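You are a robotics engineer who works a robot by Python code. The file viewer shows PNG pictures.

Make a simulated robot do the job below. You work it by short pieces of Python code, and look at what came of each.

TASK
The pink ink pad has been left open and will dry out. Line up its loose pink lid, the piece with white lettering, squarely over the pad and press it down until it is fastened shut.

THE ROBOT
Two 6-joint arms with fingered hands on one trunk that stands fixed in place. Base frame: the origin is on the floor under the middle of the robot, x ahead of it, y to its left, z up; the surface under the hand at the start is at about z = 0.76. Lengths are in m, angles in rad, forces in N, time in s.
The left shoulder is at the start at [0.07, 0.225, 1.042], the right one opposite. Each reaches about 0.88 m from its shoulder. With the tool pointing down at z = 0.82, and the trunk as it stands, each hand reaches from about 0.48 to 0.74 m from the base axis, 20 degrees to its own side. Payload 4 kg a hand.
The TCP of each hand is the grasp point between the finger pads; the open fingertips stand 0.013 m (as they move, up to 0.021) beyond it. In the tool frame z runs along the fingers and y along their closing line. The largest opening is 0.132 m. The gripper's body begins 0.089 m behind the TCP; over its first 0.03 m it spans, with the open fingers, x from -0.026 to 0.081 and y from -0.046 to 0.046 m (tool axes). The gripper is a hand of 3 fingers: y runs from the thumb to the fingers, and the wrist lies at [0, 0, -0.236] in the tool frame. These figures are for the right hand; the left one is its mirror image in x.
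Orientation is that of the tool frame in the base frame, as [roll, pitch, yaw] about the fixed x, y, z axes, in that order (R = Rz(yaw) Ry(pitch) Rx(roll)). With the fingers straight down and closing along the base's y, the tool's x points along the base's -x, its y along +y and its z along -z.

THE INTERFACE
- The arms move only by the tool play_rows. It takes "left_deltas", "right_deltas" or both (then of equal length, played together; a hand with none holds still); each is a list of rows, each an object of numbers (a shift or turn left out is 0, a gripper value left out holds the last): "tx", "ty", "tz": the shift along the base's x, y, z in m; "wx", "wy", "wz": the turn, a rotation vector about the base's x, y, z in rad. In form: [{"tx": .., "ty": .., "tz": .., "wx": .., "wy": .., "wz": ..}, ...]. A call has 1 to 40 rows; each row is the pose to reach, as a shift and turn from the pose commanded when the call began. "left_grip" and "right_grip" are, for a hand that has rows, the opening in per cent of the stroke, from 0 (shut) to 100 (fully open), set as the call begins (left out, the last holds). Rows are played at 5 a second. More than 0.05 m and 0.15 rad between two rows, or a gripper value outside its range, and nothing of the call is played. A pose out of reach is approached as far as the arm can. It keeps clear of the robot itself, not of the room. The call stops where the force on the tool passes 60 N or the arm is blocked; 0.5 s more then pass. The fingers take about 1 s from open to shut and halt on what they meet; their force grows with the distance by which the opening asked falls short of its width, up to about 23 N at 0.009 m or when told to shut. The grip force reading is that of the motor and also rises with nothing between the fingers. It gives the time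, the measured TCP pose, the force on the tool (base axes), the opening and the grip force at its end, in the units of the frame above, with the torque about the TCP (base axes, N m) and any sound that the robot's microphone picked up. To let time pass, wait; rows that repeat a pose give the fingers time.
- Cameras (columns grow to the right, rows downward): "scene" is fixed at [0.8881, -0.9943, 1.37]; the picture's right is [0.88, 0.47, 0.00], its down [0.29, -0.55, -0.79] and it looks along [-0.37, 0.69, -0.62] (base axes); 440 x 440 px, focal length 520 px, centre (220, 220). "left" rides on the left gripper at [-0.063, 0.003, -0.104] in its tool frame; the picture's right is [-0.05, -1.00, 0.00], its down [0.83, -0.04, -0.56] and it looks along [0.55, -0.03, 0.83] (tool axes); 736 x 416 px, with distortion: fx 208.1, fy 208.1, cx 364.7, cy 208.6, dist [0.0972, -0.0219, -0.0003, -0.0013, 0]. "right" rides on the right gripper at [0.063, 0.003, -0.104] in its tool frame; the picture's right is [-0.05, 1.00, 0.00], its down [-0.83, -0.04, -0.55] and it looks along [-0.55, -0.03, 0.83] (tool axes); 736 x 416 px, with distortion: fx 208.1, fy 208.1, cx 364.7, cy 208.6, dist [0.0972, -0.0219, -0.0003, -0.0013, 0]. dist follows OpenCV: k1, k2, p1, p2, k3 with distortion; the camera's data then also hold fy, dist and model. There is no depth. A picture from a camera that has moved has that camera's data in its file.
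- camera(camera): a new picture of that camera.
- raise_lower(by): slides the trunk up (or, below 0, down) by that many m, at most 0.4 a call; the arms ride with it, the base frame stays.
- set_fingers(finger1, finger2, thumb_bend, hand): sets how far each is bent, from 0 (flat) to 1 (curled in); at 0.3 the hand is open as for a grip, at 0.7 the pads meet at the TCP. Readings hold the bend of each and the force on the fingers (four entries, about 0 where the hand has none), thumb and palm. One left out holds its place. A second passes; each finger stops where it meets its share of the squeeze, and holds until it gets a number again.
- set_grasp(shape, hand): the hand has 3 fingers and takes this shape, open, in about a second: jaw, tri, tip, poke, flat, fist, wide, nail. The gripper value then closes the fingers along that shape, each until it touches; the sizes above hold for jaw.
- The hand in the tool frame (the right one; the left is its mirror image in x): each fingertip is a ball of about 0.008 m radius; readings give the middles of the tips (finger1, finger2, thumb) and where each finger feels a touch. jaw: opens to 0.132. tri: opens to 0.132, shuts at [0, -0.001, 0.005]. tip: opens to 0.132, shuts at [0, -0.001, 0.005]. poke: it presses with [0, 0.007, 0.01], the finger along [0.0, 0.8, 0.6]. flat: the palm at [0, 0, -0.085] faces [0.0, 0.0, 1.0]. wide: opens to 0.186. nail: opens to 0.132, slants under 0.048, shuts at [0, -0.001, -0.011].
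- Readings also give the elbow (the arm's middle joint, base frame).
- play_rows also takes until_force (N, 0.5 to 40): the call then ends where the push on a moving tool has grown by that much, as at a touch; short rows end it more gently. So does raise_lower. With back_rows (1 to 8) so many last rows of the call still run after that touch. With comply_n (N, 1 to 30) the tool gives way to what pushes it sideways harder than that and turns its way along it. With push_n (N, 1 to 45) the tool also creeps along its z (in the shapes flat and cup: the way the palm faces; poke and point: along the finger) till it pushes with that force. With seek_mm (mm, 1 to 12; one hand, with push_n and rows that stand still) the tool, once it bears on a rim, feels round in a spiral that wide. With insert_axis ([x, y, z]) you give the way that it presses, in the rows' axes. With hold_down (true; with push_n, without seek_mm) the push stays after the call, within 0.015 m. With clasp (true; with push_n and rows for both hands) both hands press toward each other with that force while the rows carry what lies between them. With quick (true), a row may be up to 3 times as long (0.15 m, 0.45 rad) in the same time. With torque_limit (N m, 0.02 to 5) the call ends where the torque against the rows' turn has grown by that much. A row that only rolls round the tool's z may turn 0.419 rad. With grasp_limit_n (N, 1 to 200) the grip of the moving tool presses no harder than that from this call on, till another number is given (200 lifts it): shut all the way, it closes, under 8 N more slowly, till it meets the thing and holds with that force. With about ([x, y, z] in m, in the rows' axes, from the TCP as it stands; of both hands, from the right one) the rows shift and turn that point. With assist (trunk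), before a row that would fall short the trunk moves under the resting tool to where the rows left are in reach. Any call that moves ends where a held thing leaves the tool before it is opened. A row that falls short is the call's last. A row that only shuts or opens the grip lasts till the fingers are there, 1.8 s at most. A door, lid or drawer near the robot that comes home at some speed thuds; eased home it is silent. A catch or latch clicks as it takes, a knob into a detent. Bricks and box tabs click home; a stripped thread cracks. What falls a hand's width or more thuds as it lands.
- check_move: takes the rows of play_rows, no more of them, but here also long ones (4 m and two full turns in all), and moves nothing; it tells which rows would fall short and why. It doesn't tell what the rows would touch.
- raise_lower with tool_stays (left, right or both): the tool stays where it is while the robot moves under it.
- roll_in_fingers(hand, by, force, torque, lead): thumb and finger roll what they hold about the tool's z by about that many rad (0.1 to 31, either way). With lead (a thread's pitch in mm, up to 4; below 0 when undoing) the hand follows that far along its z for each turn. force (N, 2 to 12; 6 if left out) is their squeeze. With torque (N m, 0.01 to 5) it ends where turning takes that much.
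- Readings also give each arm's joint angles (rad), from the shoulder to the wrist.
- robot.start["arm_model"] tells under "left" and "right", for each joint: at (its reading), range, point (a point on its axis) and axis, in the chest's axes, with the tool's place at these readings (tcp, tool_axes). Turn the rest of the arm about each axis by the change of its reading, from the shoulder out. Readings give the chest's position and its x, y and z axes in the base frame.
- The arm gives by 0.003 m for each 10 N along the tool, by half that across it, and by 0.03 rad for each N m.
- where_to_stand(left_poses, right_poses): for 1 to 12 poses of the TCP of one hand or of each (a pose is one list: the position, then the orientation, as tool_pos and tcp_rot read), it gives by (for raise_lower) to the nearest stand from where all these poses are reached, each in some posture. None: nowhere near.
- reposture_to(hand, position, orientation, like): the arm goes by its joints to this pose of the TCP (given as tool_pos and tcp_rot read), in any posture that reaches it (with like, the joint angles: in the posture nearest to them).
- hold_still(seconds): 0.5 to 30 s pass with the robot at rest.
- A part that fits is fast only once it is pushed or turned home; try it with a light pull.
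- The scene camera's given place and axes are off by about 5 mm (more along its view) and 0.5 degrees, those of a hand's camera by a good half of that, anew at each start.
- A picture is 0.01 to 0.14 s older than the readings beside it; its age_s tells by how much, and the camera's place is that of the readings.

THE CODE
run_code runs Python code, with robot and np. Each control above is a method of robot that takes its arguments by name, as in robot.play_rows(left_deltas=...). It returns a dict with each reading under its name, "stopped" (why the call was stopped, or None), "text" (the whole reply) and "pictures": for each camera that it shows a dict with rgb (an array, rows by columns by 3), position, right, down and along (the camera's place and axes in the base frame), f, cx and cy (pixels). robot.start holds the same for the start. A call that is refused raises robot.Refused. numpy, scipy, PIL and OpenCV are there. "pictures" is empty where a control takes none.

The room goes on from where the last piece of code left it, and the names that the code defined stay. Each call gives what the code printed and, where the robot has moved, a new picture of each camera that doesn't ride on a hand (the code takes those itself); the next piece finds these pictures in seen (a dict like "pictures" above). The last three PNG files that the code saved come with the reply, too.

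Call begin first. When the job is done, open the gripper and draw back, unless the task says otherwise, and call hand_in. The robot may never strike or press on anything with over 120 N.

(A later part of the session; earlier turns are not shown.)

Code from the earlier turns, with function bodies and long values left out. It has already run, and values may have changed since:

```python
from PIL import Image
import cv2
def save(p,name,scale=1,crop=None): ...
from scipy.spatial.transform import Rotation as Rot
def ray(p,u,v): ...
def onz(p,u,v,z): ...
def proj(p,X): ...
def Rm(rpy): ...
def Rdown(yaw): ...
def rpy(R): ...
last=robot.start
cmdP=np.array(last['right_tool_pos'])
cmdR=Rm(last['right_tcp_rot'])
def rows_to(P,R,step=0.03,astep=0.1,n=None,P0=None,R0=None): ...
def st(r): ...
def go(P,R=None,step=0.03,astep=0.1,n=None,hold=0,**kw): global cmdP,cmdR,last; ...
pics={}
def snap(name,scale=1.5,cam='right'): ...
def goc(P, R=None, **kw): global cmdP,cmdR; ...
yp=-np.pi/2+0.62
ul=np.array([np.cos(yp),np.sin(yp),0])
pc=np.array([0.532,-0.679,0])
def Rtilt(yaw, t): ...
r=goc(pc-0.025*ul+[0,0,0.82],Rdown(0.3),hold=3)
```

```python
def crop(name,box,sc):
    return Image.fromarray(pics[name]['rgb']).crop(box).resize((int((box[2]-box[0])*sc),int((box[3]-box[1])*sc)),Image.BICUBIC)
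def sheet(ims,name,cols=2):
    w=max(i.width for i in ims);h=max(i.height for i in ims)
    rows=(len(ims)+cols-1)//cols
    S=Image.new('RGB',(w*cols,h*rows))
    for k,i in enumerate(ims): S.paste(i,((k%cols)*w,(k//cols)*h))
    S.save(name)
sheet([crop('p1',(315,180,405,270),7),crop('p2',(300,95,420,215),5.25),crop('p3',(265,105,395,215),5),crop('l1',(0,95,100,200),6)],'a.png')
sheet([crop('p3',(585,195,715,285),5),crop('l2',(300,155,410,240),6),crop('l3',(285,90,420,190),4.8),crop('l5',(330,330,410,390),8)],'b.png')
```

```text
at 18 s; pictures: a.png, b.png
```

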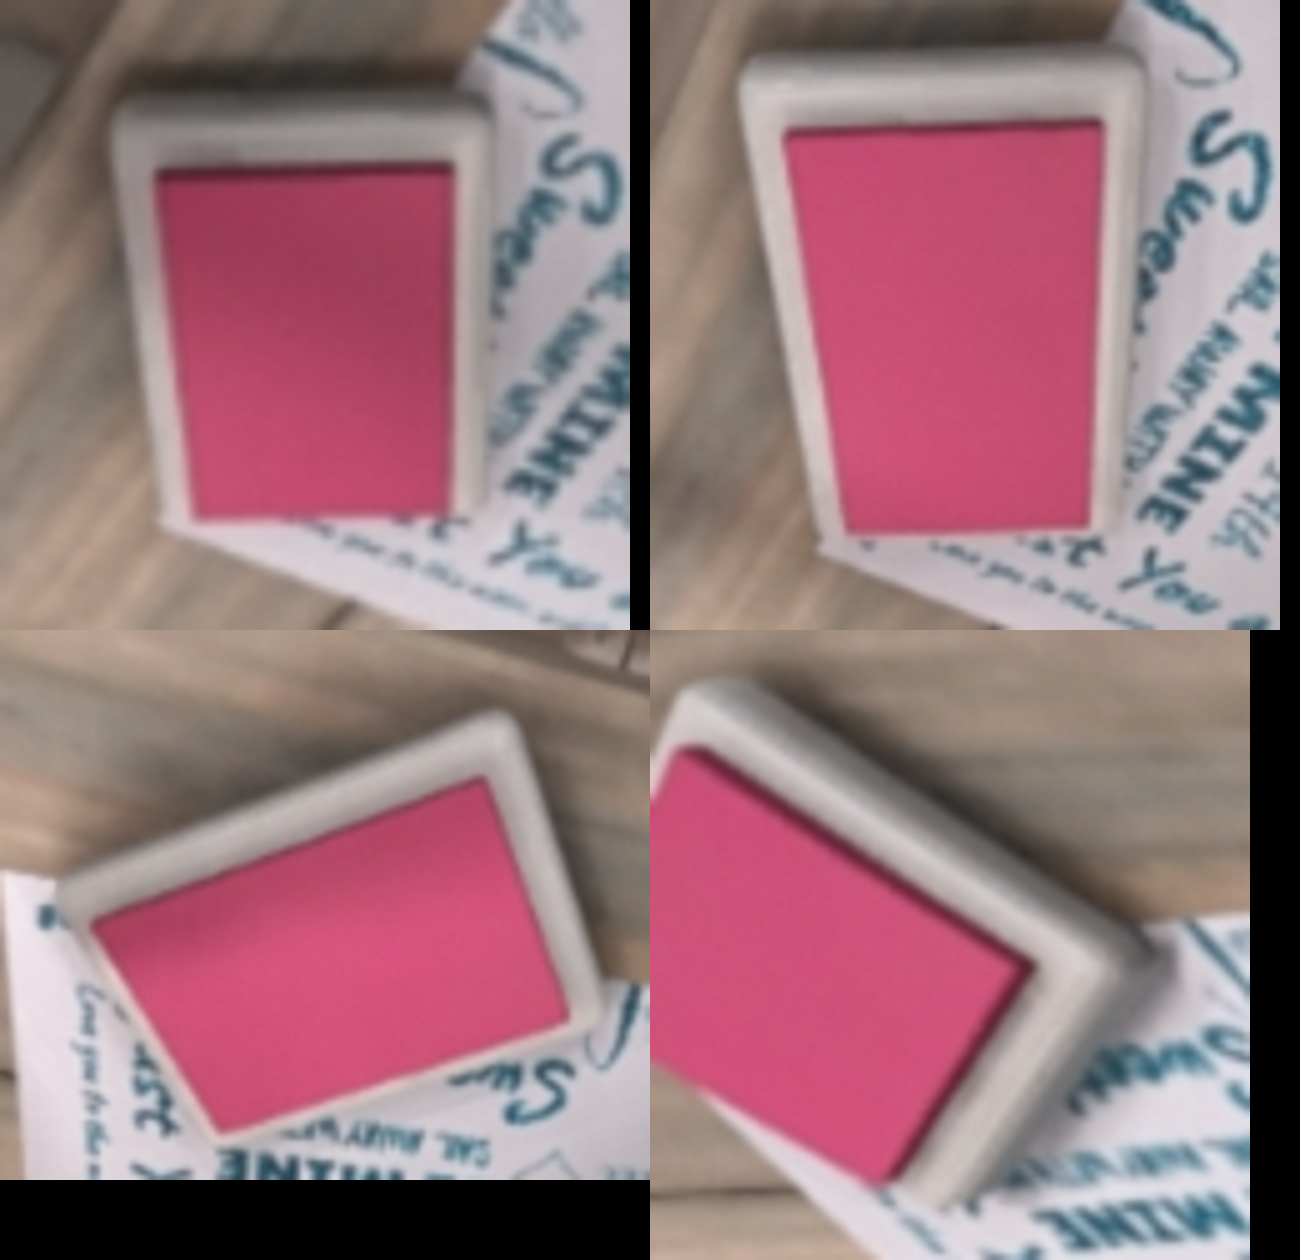

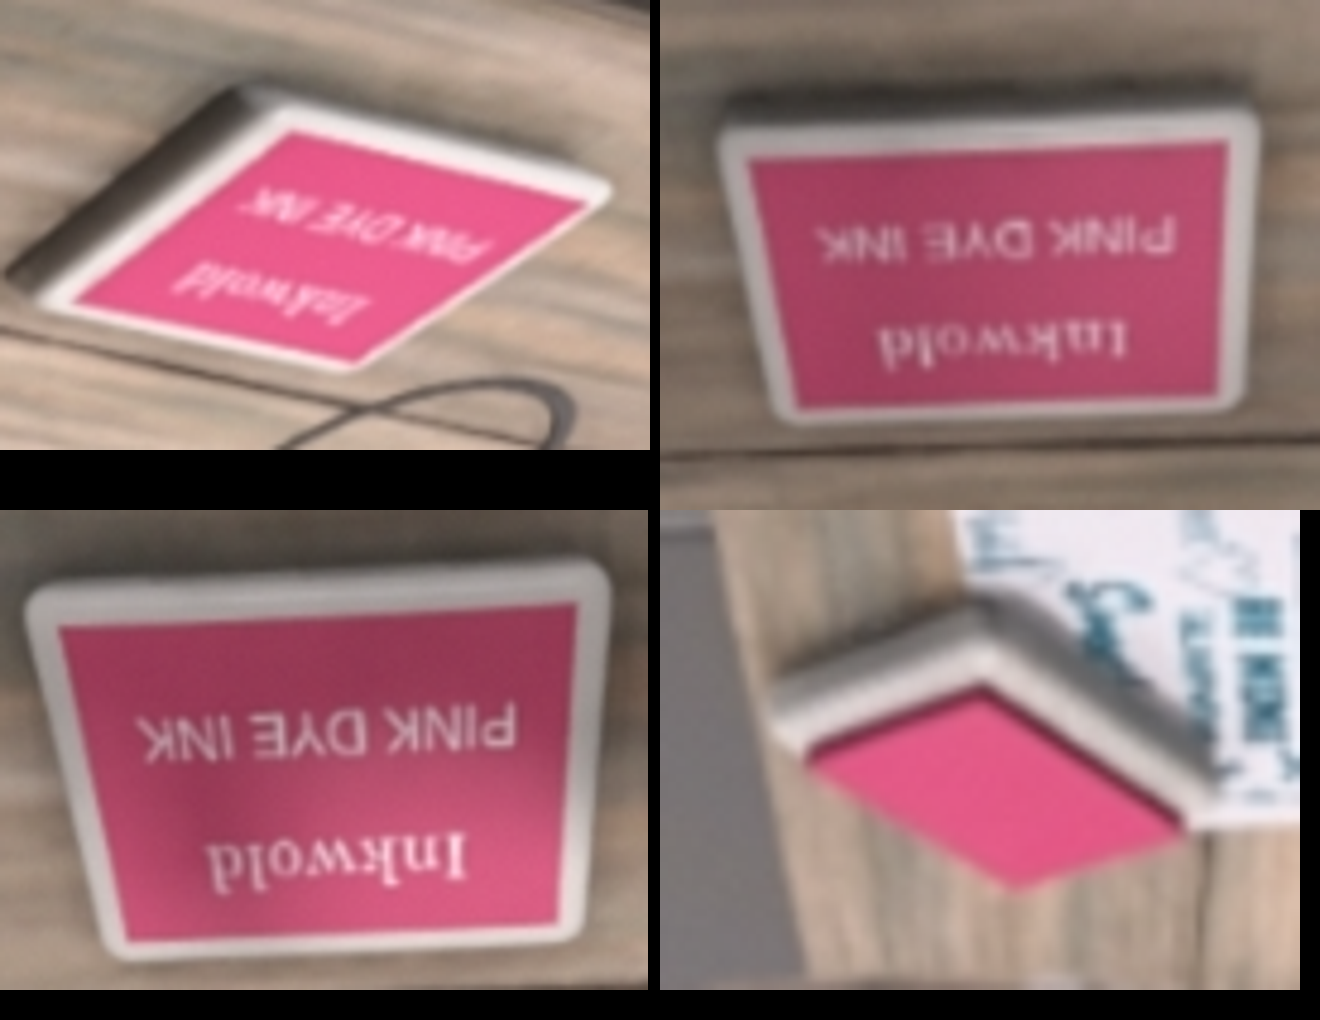

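```python
from scipy.optimize import least_squares
from scipy.ndimage import map_coordinates
def camadj(p,c,dp=None):
    # c: rotvec(3) in camera axes, shift(3) in camera axes
    A=np.stack([p['right'],p['down'],p['along']],1)
    U,_,Vt=np.linalg.svd(A);A=U@Vt
    q=dict(p); A2=A@Rot.from_rotvec(c[:3]).as_matrix(); pos=np.array(p['position'])+A@c[3:6]
    if dp is not None:
        Rd=Rot.from_rotvec(dp[:3]).as_matrix(); A2=Rd@A2; pos=p['P']+Rd@(pos-p['P'])+dp[3:6]
    q['right'],q['down'],q['along']=A2.T; q['position']=pos
    return q
def rect(o):
    x,y,z,a,L,W=o[:6]; u=np.array([np.cos(a),np.sin(a),0]);v=np.array([-np.sin(a),np.cos(a),0]);c=np.array([x,y,z])
    return np.array([c+u*L/2+v*W/2,c-u*L/2+v*W/2,c-u*L/2-v*W/2,c+u*L/2-v*W/2])
def pinkquad(p,seed):
    rgb=p['rgb'].astype(float); m=((rgb[...,0]-rgb[...,1])/(rgb[...,0]+1)>0.36)&(rgb[...,2]>rgb[...,1])&(rgb[...,0]>110)
    m=cv2.morphologyEx(m.astype(np.uint8),cv2.MORPH_CLOSE,np.ones((3,3),np.uint8))
    cs,_=cv2.findContours(m,cv2.RETR_EXTERNAL,cv2.CHAIN_APPROX_NONE)
    cs=[c for c in cs if cv2.contourArea(c)>100]
    c=max(cs,key=lambda c:cv2.pointPolygonTest(c,(float(seed[0]),float(seed[1])),True))
    h=cv2.convexHull(c)
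    for e in np.arange(1,10,0.5):
        a=cv2.approxPolyDP(h,e,True)
        if len(a)==4: break
    return a[:,0].astype(float)
def edgepts(p,quad,chan=1,rng=3.0):
    # subpixel edge points by half-level crossing; returns list per edge
    img=p['rgb'].astype(float)
    out=[]; cen=quad.mean(0)
    for i in range(4):
        a,b=quad[i],quad[(i+1)%4]; t=(b-a)/np.linalg.norm(b-a); n=np.array([t[1],-t[0]])
        if n@(a-cen)<0:n=-n
        pts=[]
        for f in np.linspace(0.12,0.88,12):
            c=a+(b-a)*f; ss=np.arange(-rng,rng+.01,0.1); xy=c+ss[:,None]*n
            ch=[map_coordinates(img[...,k],[xy[:,1],xy[:,0]],order=1) for k in range(3)]
            v=ch[0]-ch[1]
            hi=v[:6].mean(); lo=v[-6:].mean(); mid=(hi+lo)/2
            k=np.where((v[:-1]>=mid)&(v[1:]<mid))[0]
            if len(k)==0 or hi-lo<30: continue
            k=k[0]; sx=ss[k]+0.1*(v[k]-mid)/(v[k]-v[k+1]); pts.append(c+sx*n)
        out.append(np.array(pts))
    return out
lid0=np.array([0.531,-0.373,0.768,-np.pi/2,0.066,0.042]); pad0=np.array([0.532,-0.679,0.776,yp,0.063,0.042])
obs=[]
def addobs(name,which,o):
    p=pics[name]; pr=proj(p,rect(o)); q=pinkquad(p,pr.mean(0))
    q=np.array([q[np.argmin(np.linalg.norm(q-q.mean(0)-(x-pr.mean(0)),axis=1))] for x in pr])
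    E=edgepts(p,q)
    obs.append((name,which,E)); print(name,which,(q-pr).round(1).tolist(),[len(e) for e in E])
for n in ['l1','l2','l3','l4','l5','p3']: addobs(n,0,lid0)
for n in ['p1','p2','p3','l5']: addobs(n,1,pad0)
def edgeres(q,C,E):
    res=[]
    A=np.stack([q['right'],q['down'],q['along']],1)
    for i,e in enumerate(E):
        if len(e)==0: continue
        n=np.cross(C[i]-q['position'],C[(i+1)%4]-q['position']); n=A.T@n
        res.append((e@n)/np.linalg.norm(n[:2])*q['f'])
    return np.concatenate(res)
def norm_pts(p,e):
    if len(e)==0: return e
    K=np.array([[p['f'],0,p['cx']],[0,p.get('fy',p['f']),p['cy']],[0,0,1.]])
    xy=cv2.undistortPointsIter(e[:,None,:].astype(float),K,np.array(p.get('dist',np.zeros(5)),float),None,None,(cv2.TERM_CRITERIA_COUNT|cv2.TERM_CRITERIA_EPS,100,1e-10))[:,0]
    return np.c_[xy,np.ones(len(xy))]
def solve(obs,objs,verbose=True):
    names=sorted({o[0] for o in obs}); no=len(objs)
    ob=[(n,w,[norm_pts(pics[n],e) for e in E]) for n,w,E in obs]
    def f(x):
        c=x[:6]; res=[c[:3]/0.006,c[3:]/0.003]
        dps={n:x[6+6*no+6*i:12+6*no+6*i] for i,n in enumerate(names)}
        for n,w,E in ob:
            res.append(edgeres(camadj(pics[n],c,dps[n]),rect(x[6+6*w:12+6*w]),E)/0.6)
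        for n in names: res+= [dps[n][:3]/0.0015,dps[n][3:]/0.0004]
        return np.concatenate(res)
    x0=np.r_[np.zeros(6),np.concatenate(objs),np.zeros(6*len(names))]
    S=least_squares(f,x0,x_scale=0.001,loss='soft_l1')
    sd=np.sqrt(np.diag(np.linalg.inv(S.jac.T@S.jac)))
    x=S.x
    if verbose:
        print('cam',x[:6].round(4),sd[:6].round(4))
        for w in range(no): print('obj',w,x[6+6*w:12+6*w].round(4),sd[6+6*w:12+6*w].round(4))
        for n,w,E in ob:
            i=names.index(n); dp=x[6+6*no+6*i:12+6*no+6*i]
            rr=edgeres(camadj(pics[n],x[:6],dp),rect(x[6+6*w:12+6*w]),E); print(n,w,np.sqrt((rr**2).mean()).round(2),dp.round(4))
    return x[:6],[x[6+6*w:12+6*w] for w in range(no)]
cam,(lid,pad)=solve(obs,[lid0,pad0])
```

```text
l1 0 [[-8.3, -0.3], [-10.0, 1.6], [-10.9, 2.0], [-7.1, 0.2]] [12, 12, 12, 12]
l2 0 [[-8.8, 1.0], [-11.2, 1.6], [-12.0, 1.8], [-9.8, 1.4]] [12, 12, 12, 12]
l3 0 [[-9.9, 2.9], [-12.8, 3.4], [-13.6, 3.4], [-10.7, 1.1]] [12, 12, 12, 12]
l4 0 [[-7.5, 5.4], [-10.5, 10.9], [-9.2, 12.1], [-5.8, 5.2]] [12, 12, 12, 12]
l5 0 [[-2.0, 4.6], [-2.7, 18.6], [-0.8, 18.4], [-1.3, 9.2]] [12, 12, 12, 5]
p3 0 [[-6.1, 2.6], [-7.2, 1.6], [-9.6, 1.8], [-8.2, 3.0]] [12, 12, 12, 12]
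p1 1 [[-10.1, -0.4], [-9.8, 2.2], [-5.1, 2.1], [-5.5, -1.0]] [12, 12, 12, 12]
p2 1 [[-12.0, -1.6], [-14.9, 2.2], [-7.9, 0.4], [-7.6, -0.8]] [12, 12, 12, 12]
p3 1 [[-5.2, -7.6], [-5.9, -4.8], [-2.8, -2.5], [-1.9, -4.4]] [12, 12, 12, 12]
l5 1 [[-8.2, 0.7], [-5.9, -0.2], [-3.8, -0.4], [-6.8, -0.8]] [12, 12, 12, 12]
cam [ 0.0011  0.0044 -0.0066  0.0006 -0.002   0.0001] [0.0024 0.0023 0.0022 0.0006 0.0018 0.0024]
obj 0 [ 0.53   -0.3803  0.7681 -1.571   0.065   0.0432] [0.0004 0.0004 0.0031 0.0033 0.0002 0.0002]
obj 1 [ 0.5273 -0.6825  0.7725 -0.9651  0.0629  0.0396] [0.0006 0.0007 0.0032 0.0042 0.0003 0.0002]
l1 0 0.1 [ 0.0004 -0.0004  0.0002  0.0003  0.0004  0.0001]
l2 0 0.11 [ 0.0002 -0.0005 -0.0001  0.0003  0.0002  0.0001]
l3 0 0.1 [-0.0001  0.0001  0.0001 -0.0001 -0.0004 -0.0008]
l4 0 0.1 [-0.0002  0.      0.0003 -0.     -0.      0.0003]
l5 0 0.17 [ 0.0007  0.0004  0.001  -0.0003 -0.0003  0.    ]
p3 0 0.1 [-0.0003  0.0001 -0.0009 -0.0003 -0.0006 -0.0001]
p1 1 0.17 [-0.0001 -0.0001 -0.     -0.0002  0.0006  0.0001]
p2 1 0.12 [ 0.0003 -0.0002 -0.0002  0.0013  0.0001 -0.0001]
p3 1 0.13 [-0.0003  0.0001 -0.0009 -0.0003 -0.0006 -0.0001]
l5 1 0.37 [ 0.0007  0.0004  0.001  -0.0003 -0.0003  0.    ]
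at 18 s; pictures: none, as the robot has not moved
```

```python
def ortho(name,o,z,hw=0.05,hh=0.036,res=0.00016,c=None):
    q=camadj(pics[name],cam if c is None else c) if 'dist' in pics[name] else pics[name]
    a=o[3];u=np.array([np.cos(a),np.sin(a),0]);v=np.array([-np.sin(a),np.cos(a),0])
    xs=np.arange(-hw,hw,res);ys=np.arange(hh,-hh,-res)
    X=np.array([o[0],o[1],z])+xs[None,:,None]*u+ys[:,None,None]*v
    uv=proj(q,X.reshape(-1,3)).reshape(len(ys),len(xs),2).astype(np.float32)
    im=cv2.remap(q['rgb'],uv[...,0],uv[...,1],cv2.INTER_CUBIC)
    return im,xs,ys
def grid(im,xs,ys):
    im=im.copy()
    for t in np.arange(-0.045,0.046,0.005):
        i=int(np.argmin(abs(xs-t))); cv2.line(im,(i,0),(i,14 if abs(round(t*1000))%10==0 else 7),(0,255,0),1); cv2.line(im,(i,im.shape[0]//2-3),(i,im.shape[0]//2+3),(0,255,0),1)
        if abs(t)<ys[0]:
            j=int(np.argmin(abs(ys-t))); cv2.line(im,(0,j),(14 if abs(round(t*1000))%10==0 else 7,j),(0,255,0),1); cv2.line(im,(im.shape[1]//2-3,j),(im.shape[1]//2+3,j),(0,255,0),1)
    return Image.fromarray(im)
sheet([grid(*ortho(n,lid,lid[2])) for n in ['l2','l3','l5','p3']],'a.png')
sheet([grid(*ortho(n,pad,pad[2],hw=0.055,hh=0.04,res=0.00018)) for n in ['p1','p2','p3','l5']],'b.png')
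def tri(lst):
    A=np.zeros((3,3));b=np.zeros(3)
    for n,u,v in lst:
        q=camadj(pics[n],cam); d=ray(q,u,v); d/=np.linalg.norm(d); M=np.eye(3)-np.outer(d,d); A+=M;b+=M@q['position']
    X=np.linalg.solve(A,b)
    return X,[ (proj(camadj(pics[n],cam),X)[0]-[u,v]).round(1) for n,u,v in lst]
k=1.5
def T(l): return tri([(n,(u+.5)/k-.5,(v+.5)/k-.5) for n,u,v in l])
print(T([('p1',604,238),('p2',635,56),('p3',638,272),('l1',183,211),('l2',133,294),('l3',8,209),('l5',549,487)]))
print(T([('p1',649,437),('p2',666,366),('p3',411,406),('l1',153,384),('l2',111,459),('l3',33,437)]))
```

```text
(array([ 0.52126366, -0.60371238,  0.75863688]), [array([ 0.1, -0.9]), array([1.8, 1.1]), array([-0.8, -0.3]), array([-0. ,  0.5]), array([-0.4, -0.1]), array([ 0.7, -0.5]), array([-0.6,  0.3])])
(array([ 0.66915638, -0.72536045,  0.75952566]), [array([ 0.4, -0.2]), array([0.2, 0.4]), array([-0.3, -0.1]), array([0.1, 0.1]), array([ 0.8, -0.2]), array([-1.3, -0.4])])
at 18 s; pictures: a.png, b.png
```

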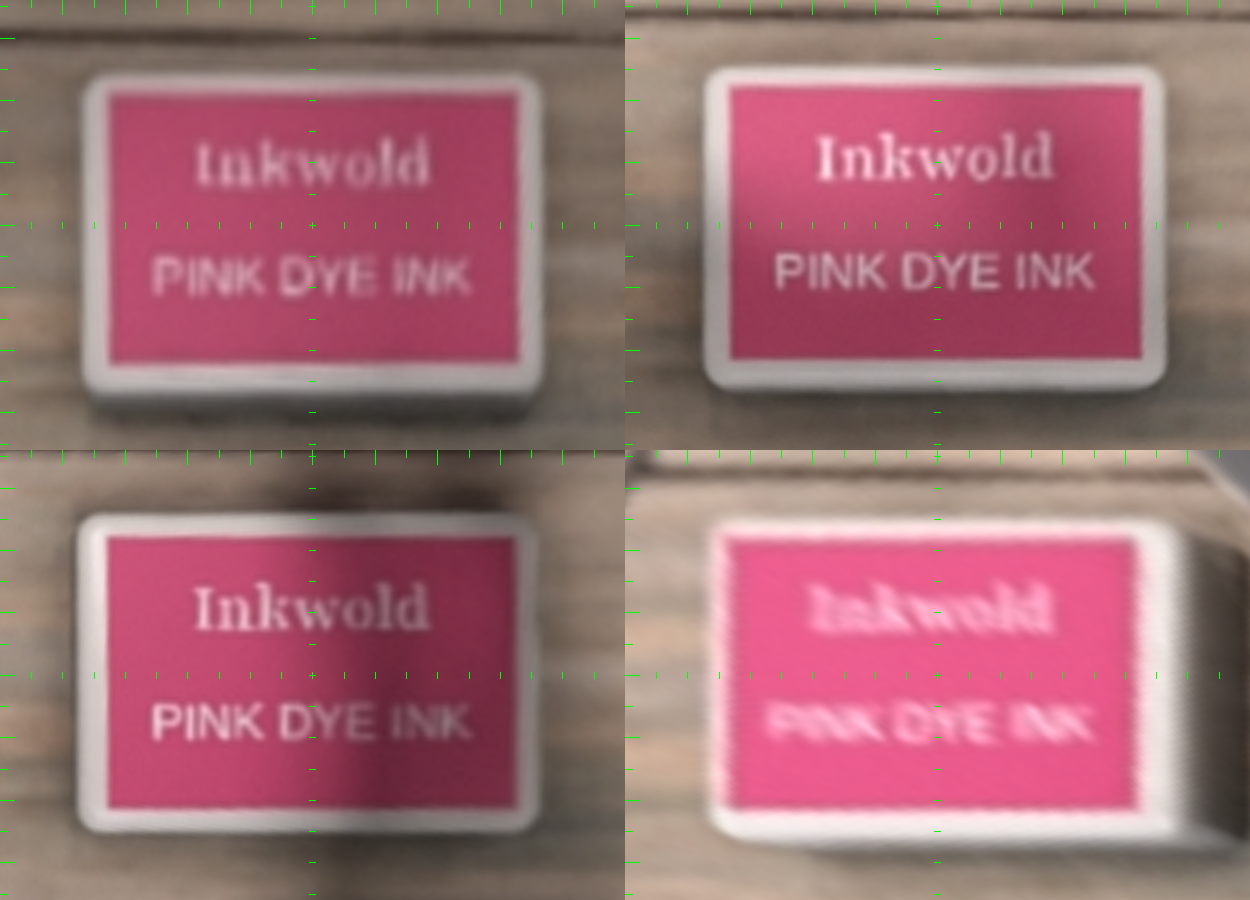

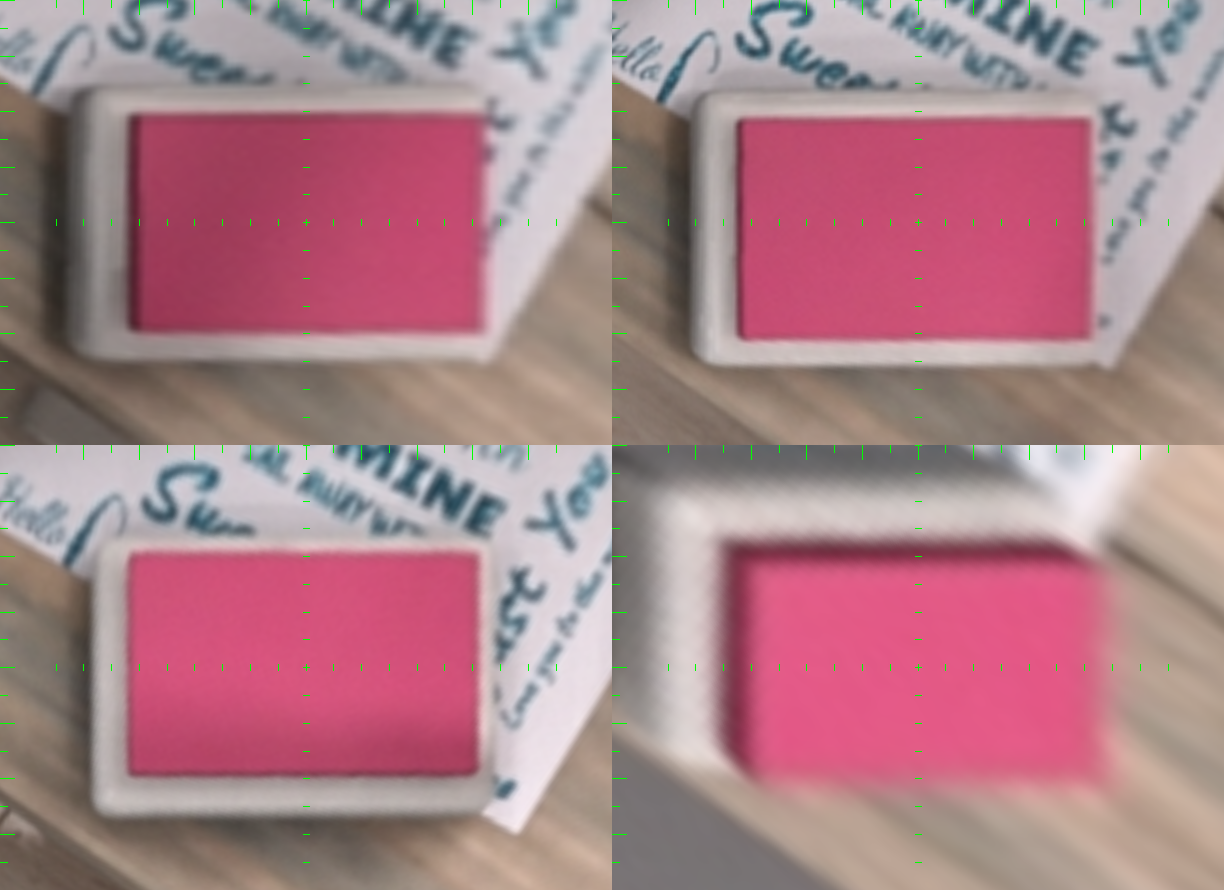

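```python
pc=np.array([pad[0],pad[1],0]); yp=pad[3]
ul=np.array([np.cos(yp),np.sin(yp),0]); us=np.array([-np.sin(yp),np.cos(yp),0])
r=goc(pc-0.04*ul+[0,0,0.83],Rdown(yp),hold=0,astep=0.14)
r=goc(pc-0.03*ul-0.03*us+[0,0,0.815],Rdown(yp-np.pi/2),hold=3,astep=0.14)
snap('p4'); print(r['right_joint angles'])
r=goc(pc-0.06*ul+[0,0,0.81],Rdown(yp-np.pi),hold=3,astep=0.14)
snap('p5'); print(r['right_joint angles'])
r=goc(pc-0.03*ul+[0,0,0.81],Rdown(yp-np.pi),hold=3,astep=0.14)
snap('p6'); print(r['right_joint angles'])
```

```text
t 20.5 stop None pos [0.5051, -0.6495, 0.8315] rot [-3.133, -0.003, 2.177] F [0.5, 0.8, -0.7] M [-0.04, 0.05, 0.02] open 0.1321 gf 0.0
t 23.5 stop None pos [0.4857, -0.6752, 0.8146] rot [-3.134, 0.004, 0.602] F [-0.4, 0.3, 0.2] M [-0.01, 0.0, -0.02] open 0.1321 gf 0.0
[2.334, 0.984, 0.0, 0.909, -0.648, -1.222, 0.391]
t 26.8 stop None pos [0.4939, -0.6335, 0.8092] rot [3.135, 0.006, -0.961] F [-0.8, 0.1, -0.8] M [-0.02, 0.01, 0.01] open 0.1321 gf 0.1
[2.442, 0.986, 0.0, 1.114, -0.761, -1.159, 2.119]
t 27.9 stop None pos [0.51, -0.6566, 0.8096] rot [3.136, 0.008, -0.967] F [0.4, 0.2, 0.3] M [-0.01, 0.02, 0.02] open 0.1321 gf 0.1
[2.264, 0.915, 0.0, 0.888, -0.562, -1.203, 1.97]
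at 28 s; pictures: scene, p4.png, p5.png, p6.png
```

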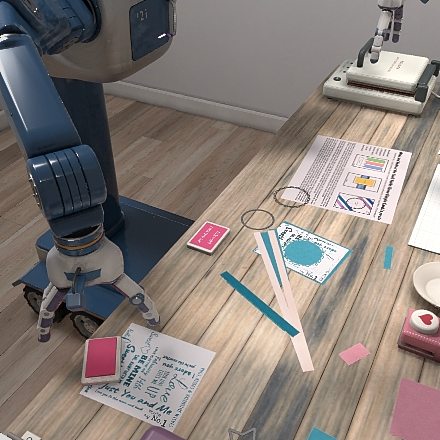

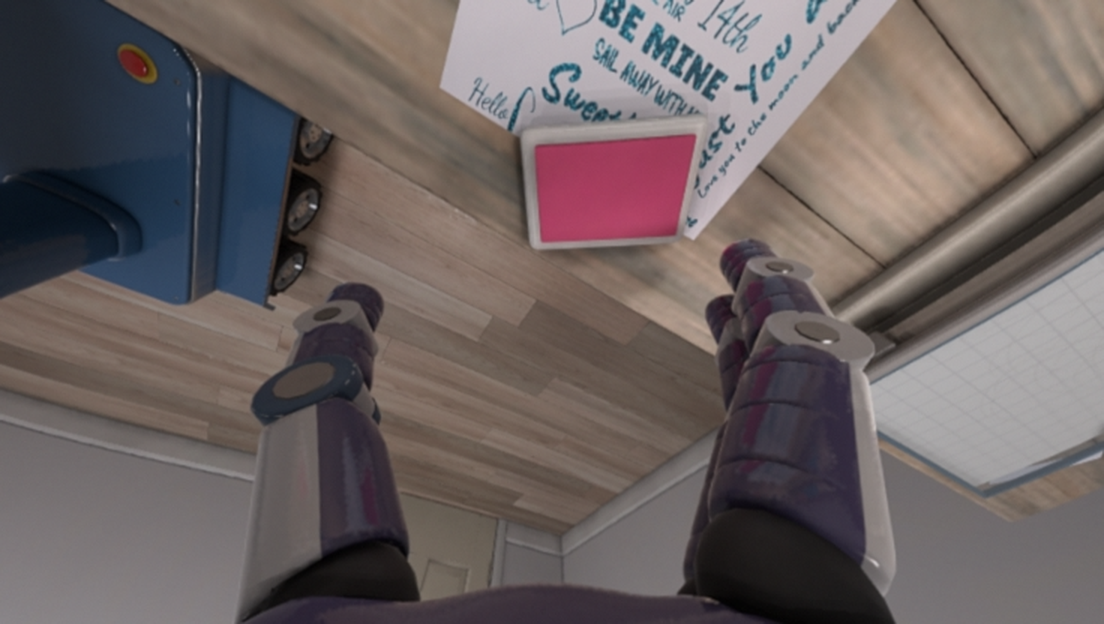

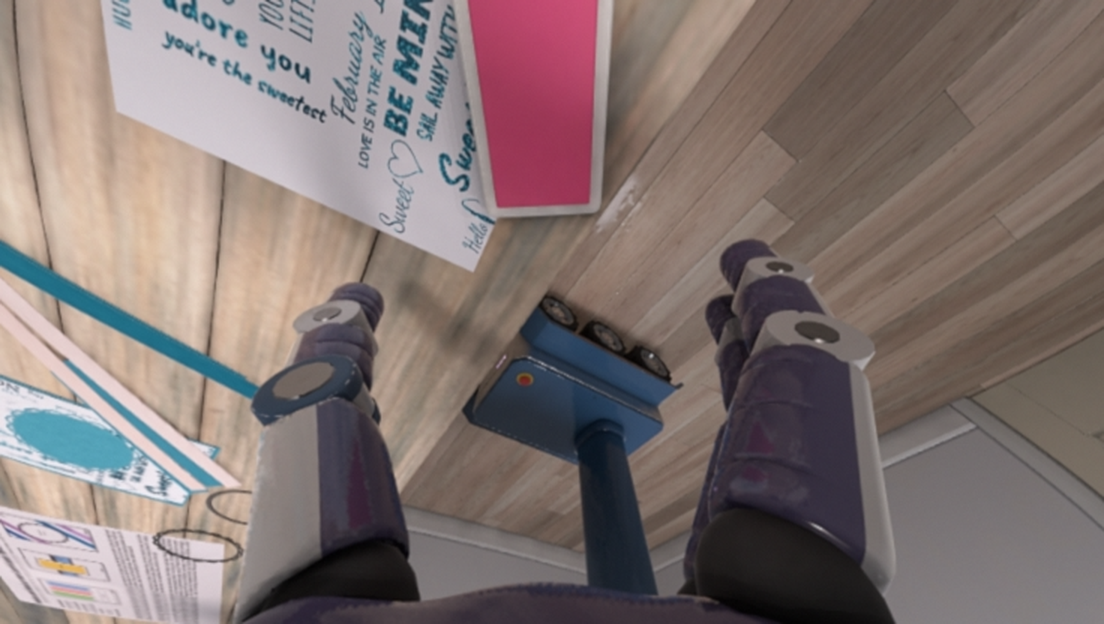

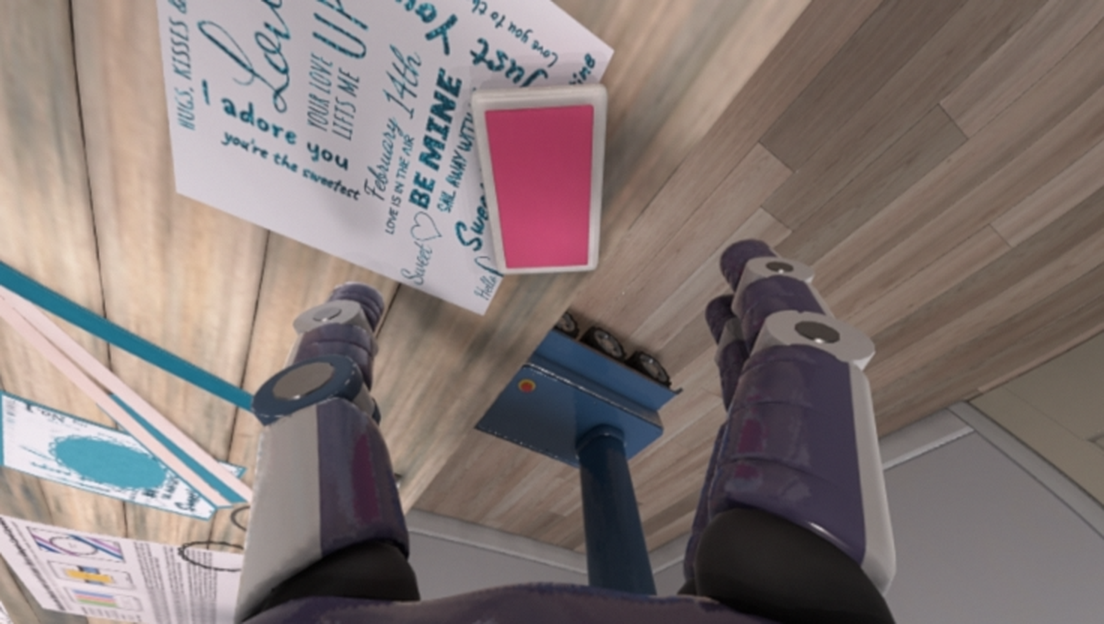

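```python
for n in ['p4','p6']: addobs(n,1,pad)
def filt(obs,objs,padidx=(1,)):
    out=[]
    for n,w,E in obs:
        if w in padidx:
            C=rect(objs[w]); cen=C.mean(0); pos=pics[n]['position']; E2=[]
            for i,e in enumerate(E):
                m=(C[i]+C[(i+1)%4])/2; nn=(m-cen)/np.linalg.norm(m-cen)
                E2.append(e if (pos-m)@nn/(pos[2]-m[2])<0.12 else e[:0])
            E=E2
        out.append((n,w,E))
    return out
cam,(lid,pad)=solve(filt(obs,[lid,pad]),[lid,pad])
sheet([grid(*ortho(n,pad,pad[2]-0.004,hw=0.055,hh=0.04,res=0.00018)) for n in ['p2','p4','p5','p6']],'b.png')
pc=np.array([pad[0],pad[1],0]); yp=pad[3]
ul=np.array([np.cos(yp),np.sin(yp),0]); us=np.array([-np.sin(yp),np.cos(yp),0])
for off in [0,0.005,0.01,0.015]:
  for t in [0,0.03]:
    for z in [0.79,0.81]:
        print(off,t,z,robot.check_move(right_deltas=rows_to(pc-off*ul+[0,0,z],Rtilt(yp,t),n=8,P0=np.array(last['right_tool_pos']),R0=Rm(last['right_tcp_rot'])))['text'].split('\n')[0][:110])
```

```text
p4 1 [[-2.2, 9.0], [2.7, 6.0], [1.0, 3.1], [-2.2, 4.5]] [12, 12, 12, 12]
p6 1 [[2.5, 6.7], [2.4, 2.8], [0.3, 1.6], [-0.3, 6.4]] [12, 12, 12, 12]
cam [-0.0011  0.0056 -0.0046 -0.0002 -0.0022  0.0004] [0.0023 0.0022 0.0021 0.0004 0.0017 0.0023]
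obj 0 [ 0.53   -0.3807  0.7681 -1.5724  0.065   0.0432] [0.0003 0.0003 0.0029 0.0031 0.0002 0.0002]
obj 1 [ 0.5265 -0.6827  0.7741 -0.9655  0.0616  0.039 ] [0.0003 0.0003 0.0029 0.0033 0.0004 0.0003]
l1 0 0.1 [ 0.0004 -0.      0.0002 -0.      0.0004  0.0001]
l2 0 0.1 [ 0.0002 -0.0003 -0.      0.0001  0.0003  0.    ]
l3 0 0.1 [-0.0001  0.0002  0.0001 -0.0004 -0.0003 -0.0007]
l4 0 0.1 [-0.0001 -0.0001  0.0003  0.0001  0.0001  0.0003]
l5 0 0.14 [-0.0003  0.0001 -0.0008  0.0001 -0.0006  0.    ]
p3 0 0.12 [-0.0006  0.0004  0.0008 -0.0006 -0.0005 -0.0006]
p1 1 0.08 [-0.0001  0.0001 -0.     -0.0001 -0.      0.0001]
p2 1 0.12 [ 0.     -0.0004 -0.0001  0.0009  0.     -0.    ]
p3 1 0.11 [-0.0006  0.0004  0.0008 -0.0006 -0.0005 -0.0006]
l5 1 0.11 [-0.0003  0.0001 -0.0008  0.0001 -0.0006  0.    ]
p4 1 0.1 [ 0.     -0.0001  0.0004 -0.0001  0.0003  0.0006]
p6 1 0.1 [ 0.     -0.0001 -0.0003  0.0001  0.0002 -0.0001]
0 0 0.79 right hand would fall short: row 4, 5, 6, 7, 8 (row 4: joint 6 at its end (1 is at the shoulder); short by 0.0
0 0 0.81 right hand would fall short: row 4, 5, 6, 7, 8 (row 4: joint 6 at its end (1 is at the shoulder); short by 0.0
0 0.03 0.79 right hand would fall short: row 4, 5, 6, 7, 8 (row 4: joint 6 at its end (1 is at the shoulder); short by 0.0
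0 0.03 0.81 right hand would fall short: row 4, 5, 6, 7, 8 (row 4: joint 6 at its end (1 is at the shoulder); short by 0.0
0.005 0 0.79 right hand would fall short: row 4, 5, 6, 7, 8 (row 4: joint 6 at its end (1 is at the shoulder); short by 0.0
0.005 0 0.81 right hand would fall short: row 4, 5, 6, 7, 8 (row 4: joint 6 at its end (1 is at the shoulder); short by 0.0
0.005 0.03 0.79 right hand would fall short: row 4, 5, 6, 7, 8 (row 4: joint 6 at its end (1 is at the shoulder); short by 0.0
0.005 0.03 0.81 right hand would fall short: row 3, 4, 5, 6, 7, 8 (row 3: joint 6 at its end (1 is at the shoulder); short by 
0.01 0 0.79 right hand would fall short: row 3, 4, 5, 6, 7, 8 (row 3: joint 6 at its end (1 is at the shoulder); short by 
0.01 0 0.81 right hand would fall short: row 3, 4, 5, 6, 7, 8 (row 3: joint 6 at its end (1 is at the shoulder); short by 
0.01 0.03 0.79 right hand would fall short: row 3, 4, 5, 6, 7, 8 (row 3: joint 6 at its end (1 is at the shoulder); short by 
0.01 0.03 0.81 right hand would fall short: row 3, 4, 5, 6, 7, 8 (row 3: joint 6 at its end (1 is at the shoulder); short by 
0.015 0 0.79 right hand would fall short: row 3, 4, 5, 6, 7, 8 (row 3: joint 6 at its end (1 is at the shoulder); short by 
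0.015 0 0.81 right hand would fall short: row 3, 4, 5, 6, 7, 8 (row 3: joint 6 at its end (1 is at the shoulder); short by 
0.015 0.03 0.79 right hand would fall short: row 3, 4, 5, 6, 7, 8 (row 3: joint 6 at its end (1 is at the shoulder); short by 
0.015 0.03 0.81 right hand would fall short: row 3, 4, 5, 6, 7, 8 (row 3: joint 6 at its end (1 is at the shoulder); short by
at 28 s; pictures: scene, b.png
```

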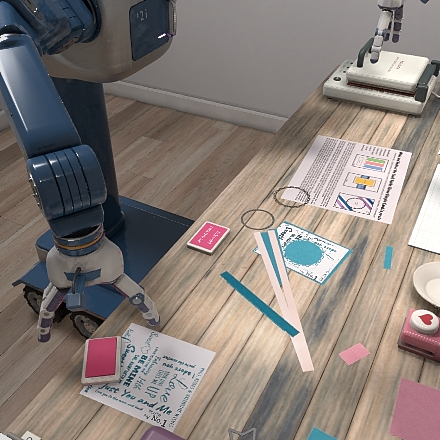

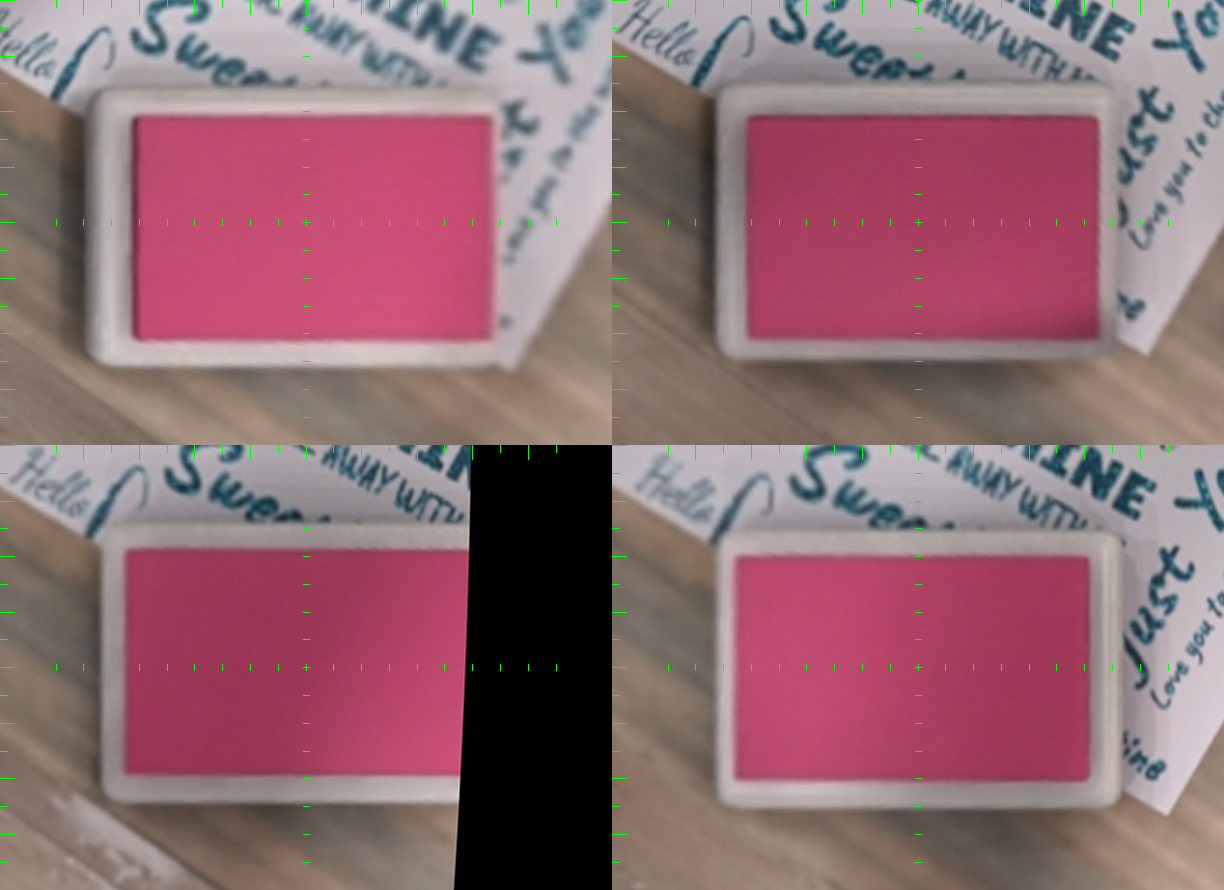

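```python
r=goc(pc-0.04*ul+[0,0,0.83],Rdown(yp-np.pi/2),astep=0.14)
r=go(pc-0.04*ul+[0,0,0.83],Rdown(yp),astep=0.14,hold=2,right_grip=50)
print(r['right_fingertips'],r['right_bend'],r['right_joint angles'])
for off in [0,0.005,0.01,0.015]:
  for t in [0,0.03]:
    for z in [0.79,0.81]:
        print(off,t,z,robot.check_move(right_deltas=rows_to(pc-off*ul+[0,0,z],Rtilt(yp,t),n=2,P0=np.array(last['right_tool_pos']),R0=Rm(last['right_tcp_rot'])))['text'].split('\n')[0][:110])
snap('p7')
```

```text
t 30.8 stop None pos [0.503, -0.6514, 0.8311] rot [-3.134, -0.011, 0.608] F [-0.1, -0.1, 0.0] M [0.0, 0.0, 0.03] open 0.1321 gf 0.0
t 33.7 stop None pos [0.5034, -0.6509, 0.8308] rot [-3.137, -0.015, 2.179] F [0.6, -0.3, -0.2] M [0.0, 0.01, 0.01] open 0.0663 gf 0.1
[[0.0118, 0.0408, 0.0047], [-0.0123, 0.0408, 0.0056], [-0.0003, -0.0425, 0.0045]] [0.5, 0.5, 0.5] [2.36, 0.932, 0.0, 0.948, -0.634, -1.239, -1.129]
0 0 0.79 every row is in reach
0 0 0.81 every row is in reach
0 0.03 0.79 every row is in reach
0 0.03 0.81 every row is in reach
0.005 0 0.79 every row is in reach
0.005 0 0.81 every row is in reach
0.005 0.03 0.79 every row is in reach
0.005 0.03 0.81 every row is in reach
0.01 0 0.79 every row is in reach
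0.01 0 0.81 every row is in reach
0.01 0.03 0.79 every row is in reach
0.01 0.03 0.81 every row is in reach
0.015 0 0.79 every row is in reach
0.015 0 0.81 every row is in reach
0.015 0.03 0.79 every row is in reach
0.015 0.03 0.81 every row is in reach
at 34 s; pictures: scene, p7.png
```

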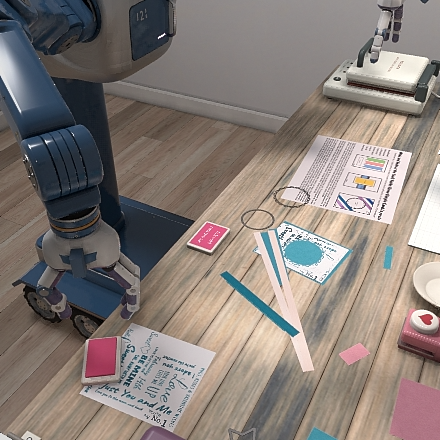

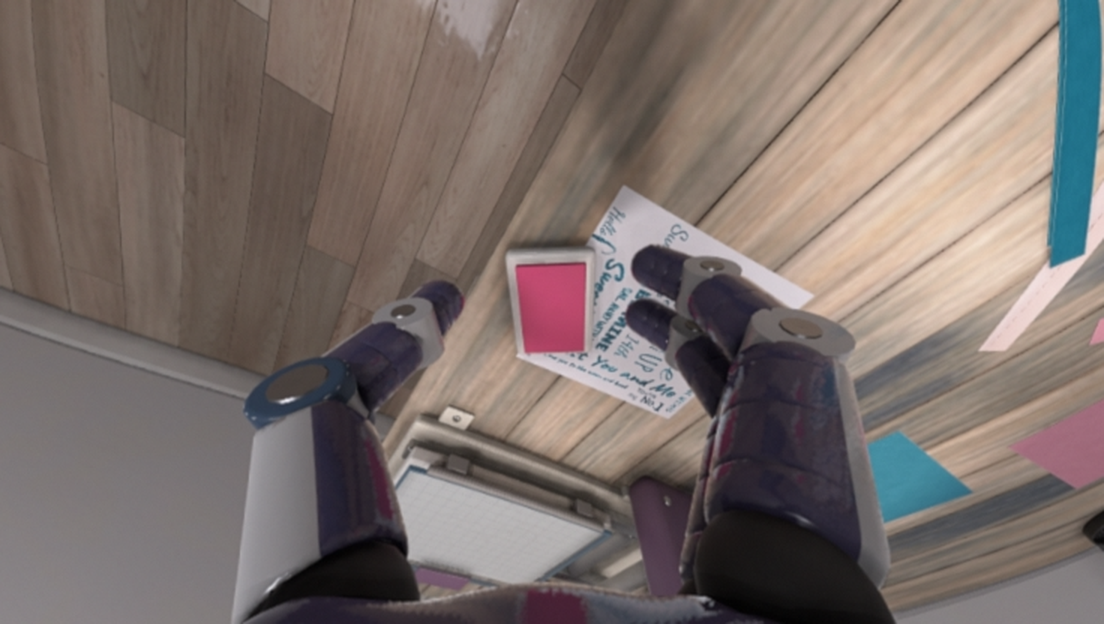

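```python
def fine(P,R,tol=0.0004,it=3,**kw):
    # closed-loop correction on the measured pose
    for i in range(it):
        Pm=np.array(last['right_tool_pos']);Rmm=Rm(last['right_tcp_rot'])
        e=np.array(P)-Pm; w=Rot.from_matrix(R@Rmm.T).as_rotvec()
        if np.linalg.norm(e)<tol and np.linalg.norm(w)<0.004: break
        goc(P,R,hold=2,**kw)
Rl=Rdown(lid[3])
G=np.array([lid[0]+0.0008,lid[1]+0.008,0])
r=goc(G+[0,0,0.82],Rl,hold=1)
r=goc(G+[0,0,0.79],Rl,hold=2,step=0.015)
fine(G+[0,0,0.79],Rl)
p=snap('l6')
addobs('l6',0,lid)
```

```text
t 36.9 stop None pos [0.5294, -0.3719, 0.8201] rot [-3.139, 0.003, 1.57] F [-0.7, 0.1, 0.4] M [0.01, -0.01, 0.01] open 0.0663 gf 0.0
t 38.2 stop None pos [0.5319, -0.3737, 0.7903] rot [-3.138, 0.002, 1.562] F [0.2, -0.1, -0.1] M [0.01, 0.0, 0.05] open 0.0663 gf 0.1
t 38.9 stop None pos [0.5301, -0.3724, 0.7887] rot [3.137, -0.005, 1.567] F [0.4, 1.2, 0.4] M [0.01, 0.0, -0.03] open 0.0663 gf 0.1
t 39.6 stop None pos [0.5315, -0.3712, 0.7924] rot [-3.141, 0.006, 1.58] F [0.1, 0.9, -0.7] M [-0.01, -0.02, -0.01] open 0.0663 gf 0.0
t 40.3 stop None pos [0.5309, -0.3733, 0.7881] rot [-3.14, -0.006, 1.565] F [0.5, 0.8, -0.1] M [0.0, -0.01, 0.0] open 0.0663 gf 0.1
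l6 0 [[-0.9, 1.4], [-1.5, 4.9], [0.3, 5.6], [-0.2, 1.9]] [12, 12, 12, 12]
at 40 s; pictures: scene, l6.png
```

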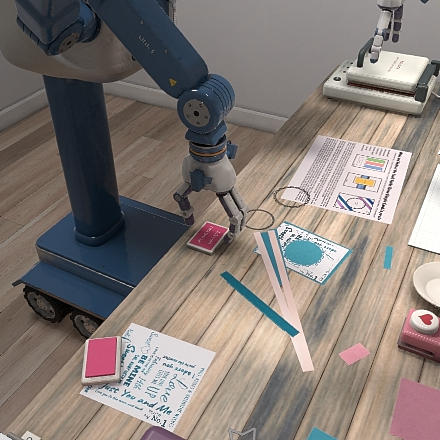

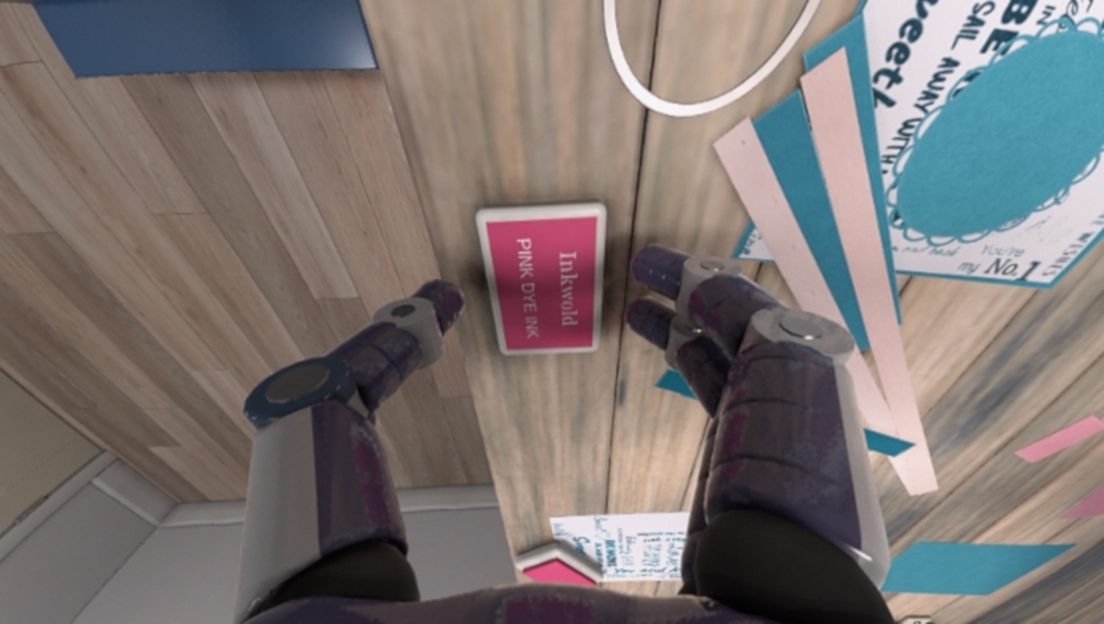

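```python
r=robot.hold_still(seconds=1.0); last=r; st(r)
def nudge(d=(0,0,0),w=(0,0,0),n=3,hold=2,**kw):
    global last
    rows=[dict(zip(['tx','ty','tz','wx','wy','wz'],[float(x) for x in np.r_[d,w]*(i+1)/n])) for i in range(n)]
    r=robot.play_rows(right_deltas=rows+[rows[-1]]*hold,**kw); last=r; st(r); return r
def err(P,R):
    return np.array(P)-np.array(last['right_tool_pos']), Rot.from_matrix(R@Rm(last['right_tcp_rot']).T).as_rotvec()
e,w=err(G+[0,0,0.78],Rl); print(e,w)
r=nudge(e,w*0.6,n=5)
e,w=err(G+[0,0,0.78],Rl); print(e,w)
```

```text
t 41.3 stop None pos [0.5309, -0.3732, 0.788] rot [-3.14, -0.006, 1.565] F [0.6, -0.7, 0.4] M [0.01, 0.01, -0.02] open 0.0663 gf 0.0
[-0.00013713  0.00046386 -0.008     ] [-0.00600585 -0.00157046  0.00419521]
t 42.8 stop None pos [0.5308, -0.375, 0.7797] rot [3.139, 0.0, 1.565] F [0.1, -0.7, 0.1] M [0.01, 0.0, 0.01] open 0.0663 gf 0.0
[-3.71292653e-05  2.26385932e-03  3.00000000e-04] [9.58328396e-06 2.59263778e-03 4.19999471e-03]
at 43 s; pictures: scene
```

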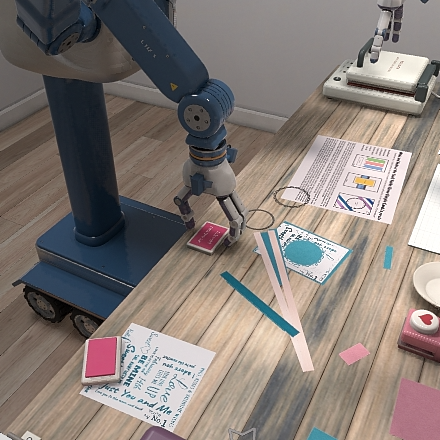

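```python
r=nudge((0,0.001,-0.012),n=12,hold=0,until_force=2.5)
print(r['text'])
p=snap('l7')
```

```text
t 45.1 stop stopped in row 9 (right hand): the force on the tool changed by as much as was asked; the commanded pose now lies on the row's line, as far along as the tool got pos [0.5315, -0.372, 0.7749] rot [3.137, 0.0, 1.566] F [-0.8, -0.1, 1.7] M [0.0, -0.04, 0.0] open 0.0668 gf 0.1
time: 45.1
left_tool_pos: [0.6595, 0.225, 0.9375]
left_tcp_rot: [3.141, -0.003, 3.141]
left_contact_force: [0.4, 0.6, -0.6]
left_moment: [0.0, -0.01, -0.02]
left_opening: 0.1316
left_gripper_force: 0.1
left_shape: jaw
left_bend: [0.3, 0.3, 0.3]
left_finger forces: [0.0, 0.0, 0.1, 0.0, 0.0, 0.0]
left_fingertips: [[-0.0122, 0.0742, 0.0052], [0.0116, 0.0739, 0.005], [-0.0002, -0.0749, 0.0036]]
left_joint angles: [2.332, 0.0, 0.0, 1.033, 0.0, -1.285, 1.571]
left_elbow: [0.324, 0.2233, 1.24]
right_tool_pos: [0.5315, -0.372, 0.7749]
right_tcp_rot: [3.137, 0.0, 1.566]
right_contact_force: [-0.8, -0.1, 1.7]
right_moment: [0.0, -0.04, 0.0]
right_opening: 0.0668
right_gripper_force: 0.1
right_shape: jaw
right_bend: [0.5, 0.5, 0.5]
right_finger forces: [0.4, 0.3, 0.1, 0.0, 0.0, 0.0]
right_fingertips: [[0.0118, 0.0408, 0.0047], [-0.0123, 0.0408, 0.0056], [-0.0003, -0.0425, 0.0045]]
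right_touch: [[0.0119, 0.0419, 0.0152], [-0.0111, 0.0428, 0.0157], -]
right_joint angles: [2.433, 0.497, 0.0, 1.709, -0.569, -0.721, 0.105]
right_elbow: [0.28, -0.3782, 1.2391]
right joints allow a turn about the tool's z of: [2.967, -2.967]
trunk travel left (down, up): [-0.575, 0.265]
chest position: [0.0194, 0.0004, 1.0417]
chest axes: [[0.9998, 0.0, -0.019], [0.0, 1.0, -0.0001], [0.019, 0.0001, 0.9998]]
stopped in row 9 (right hand): the force on the tool changed by as much as was asked; the commanded pose now lies on the row's line, as far along as the tool got
at 45 s; pictures: scene, l7.png
```

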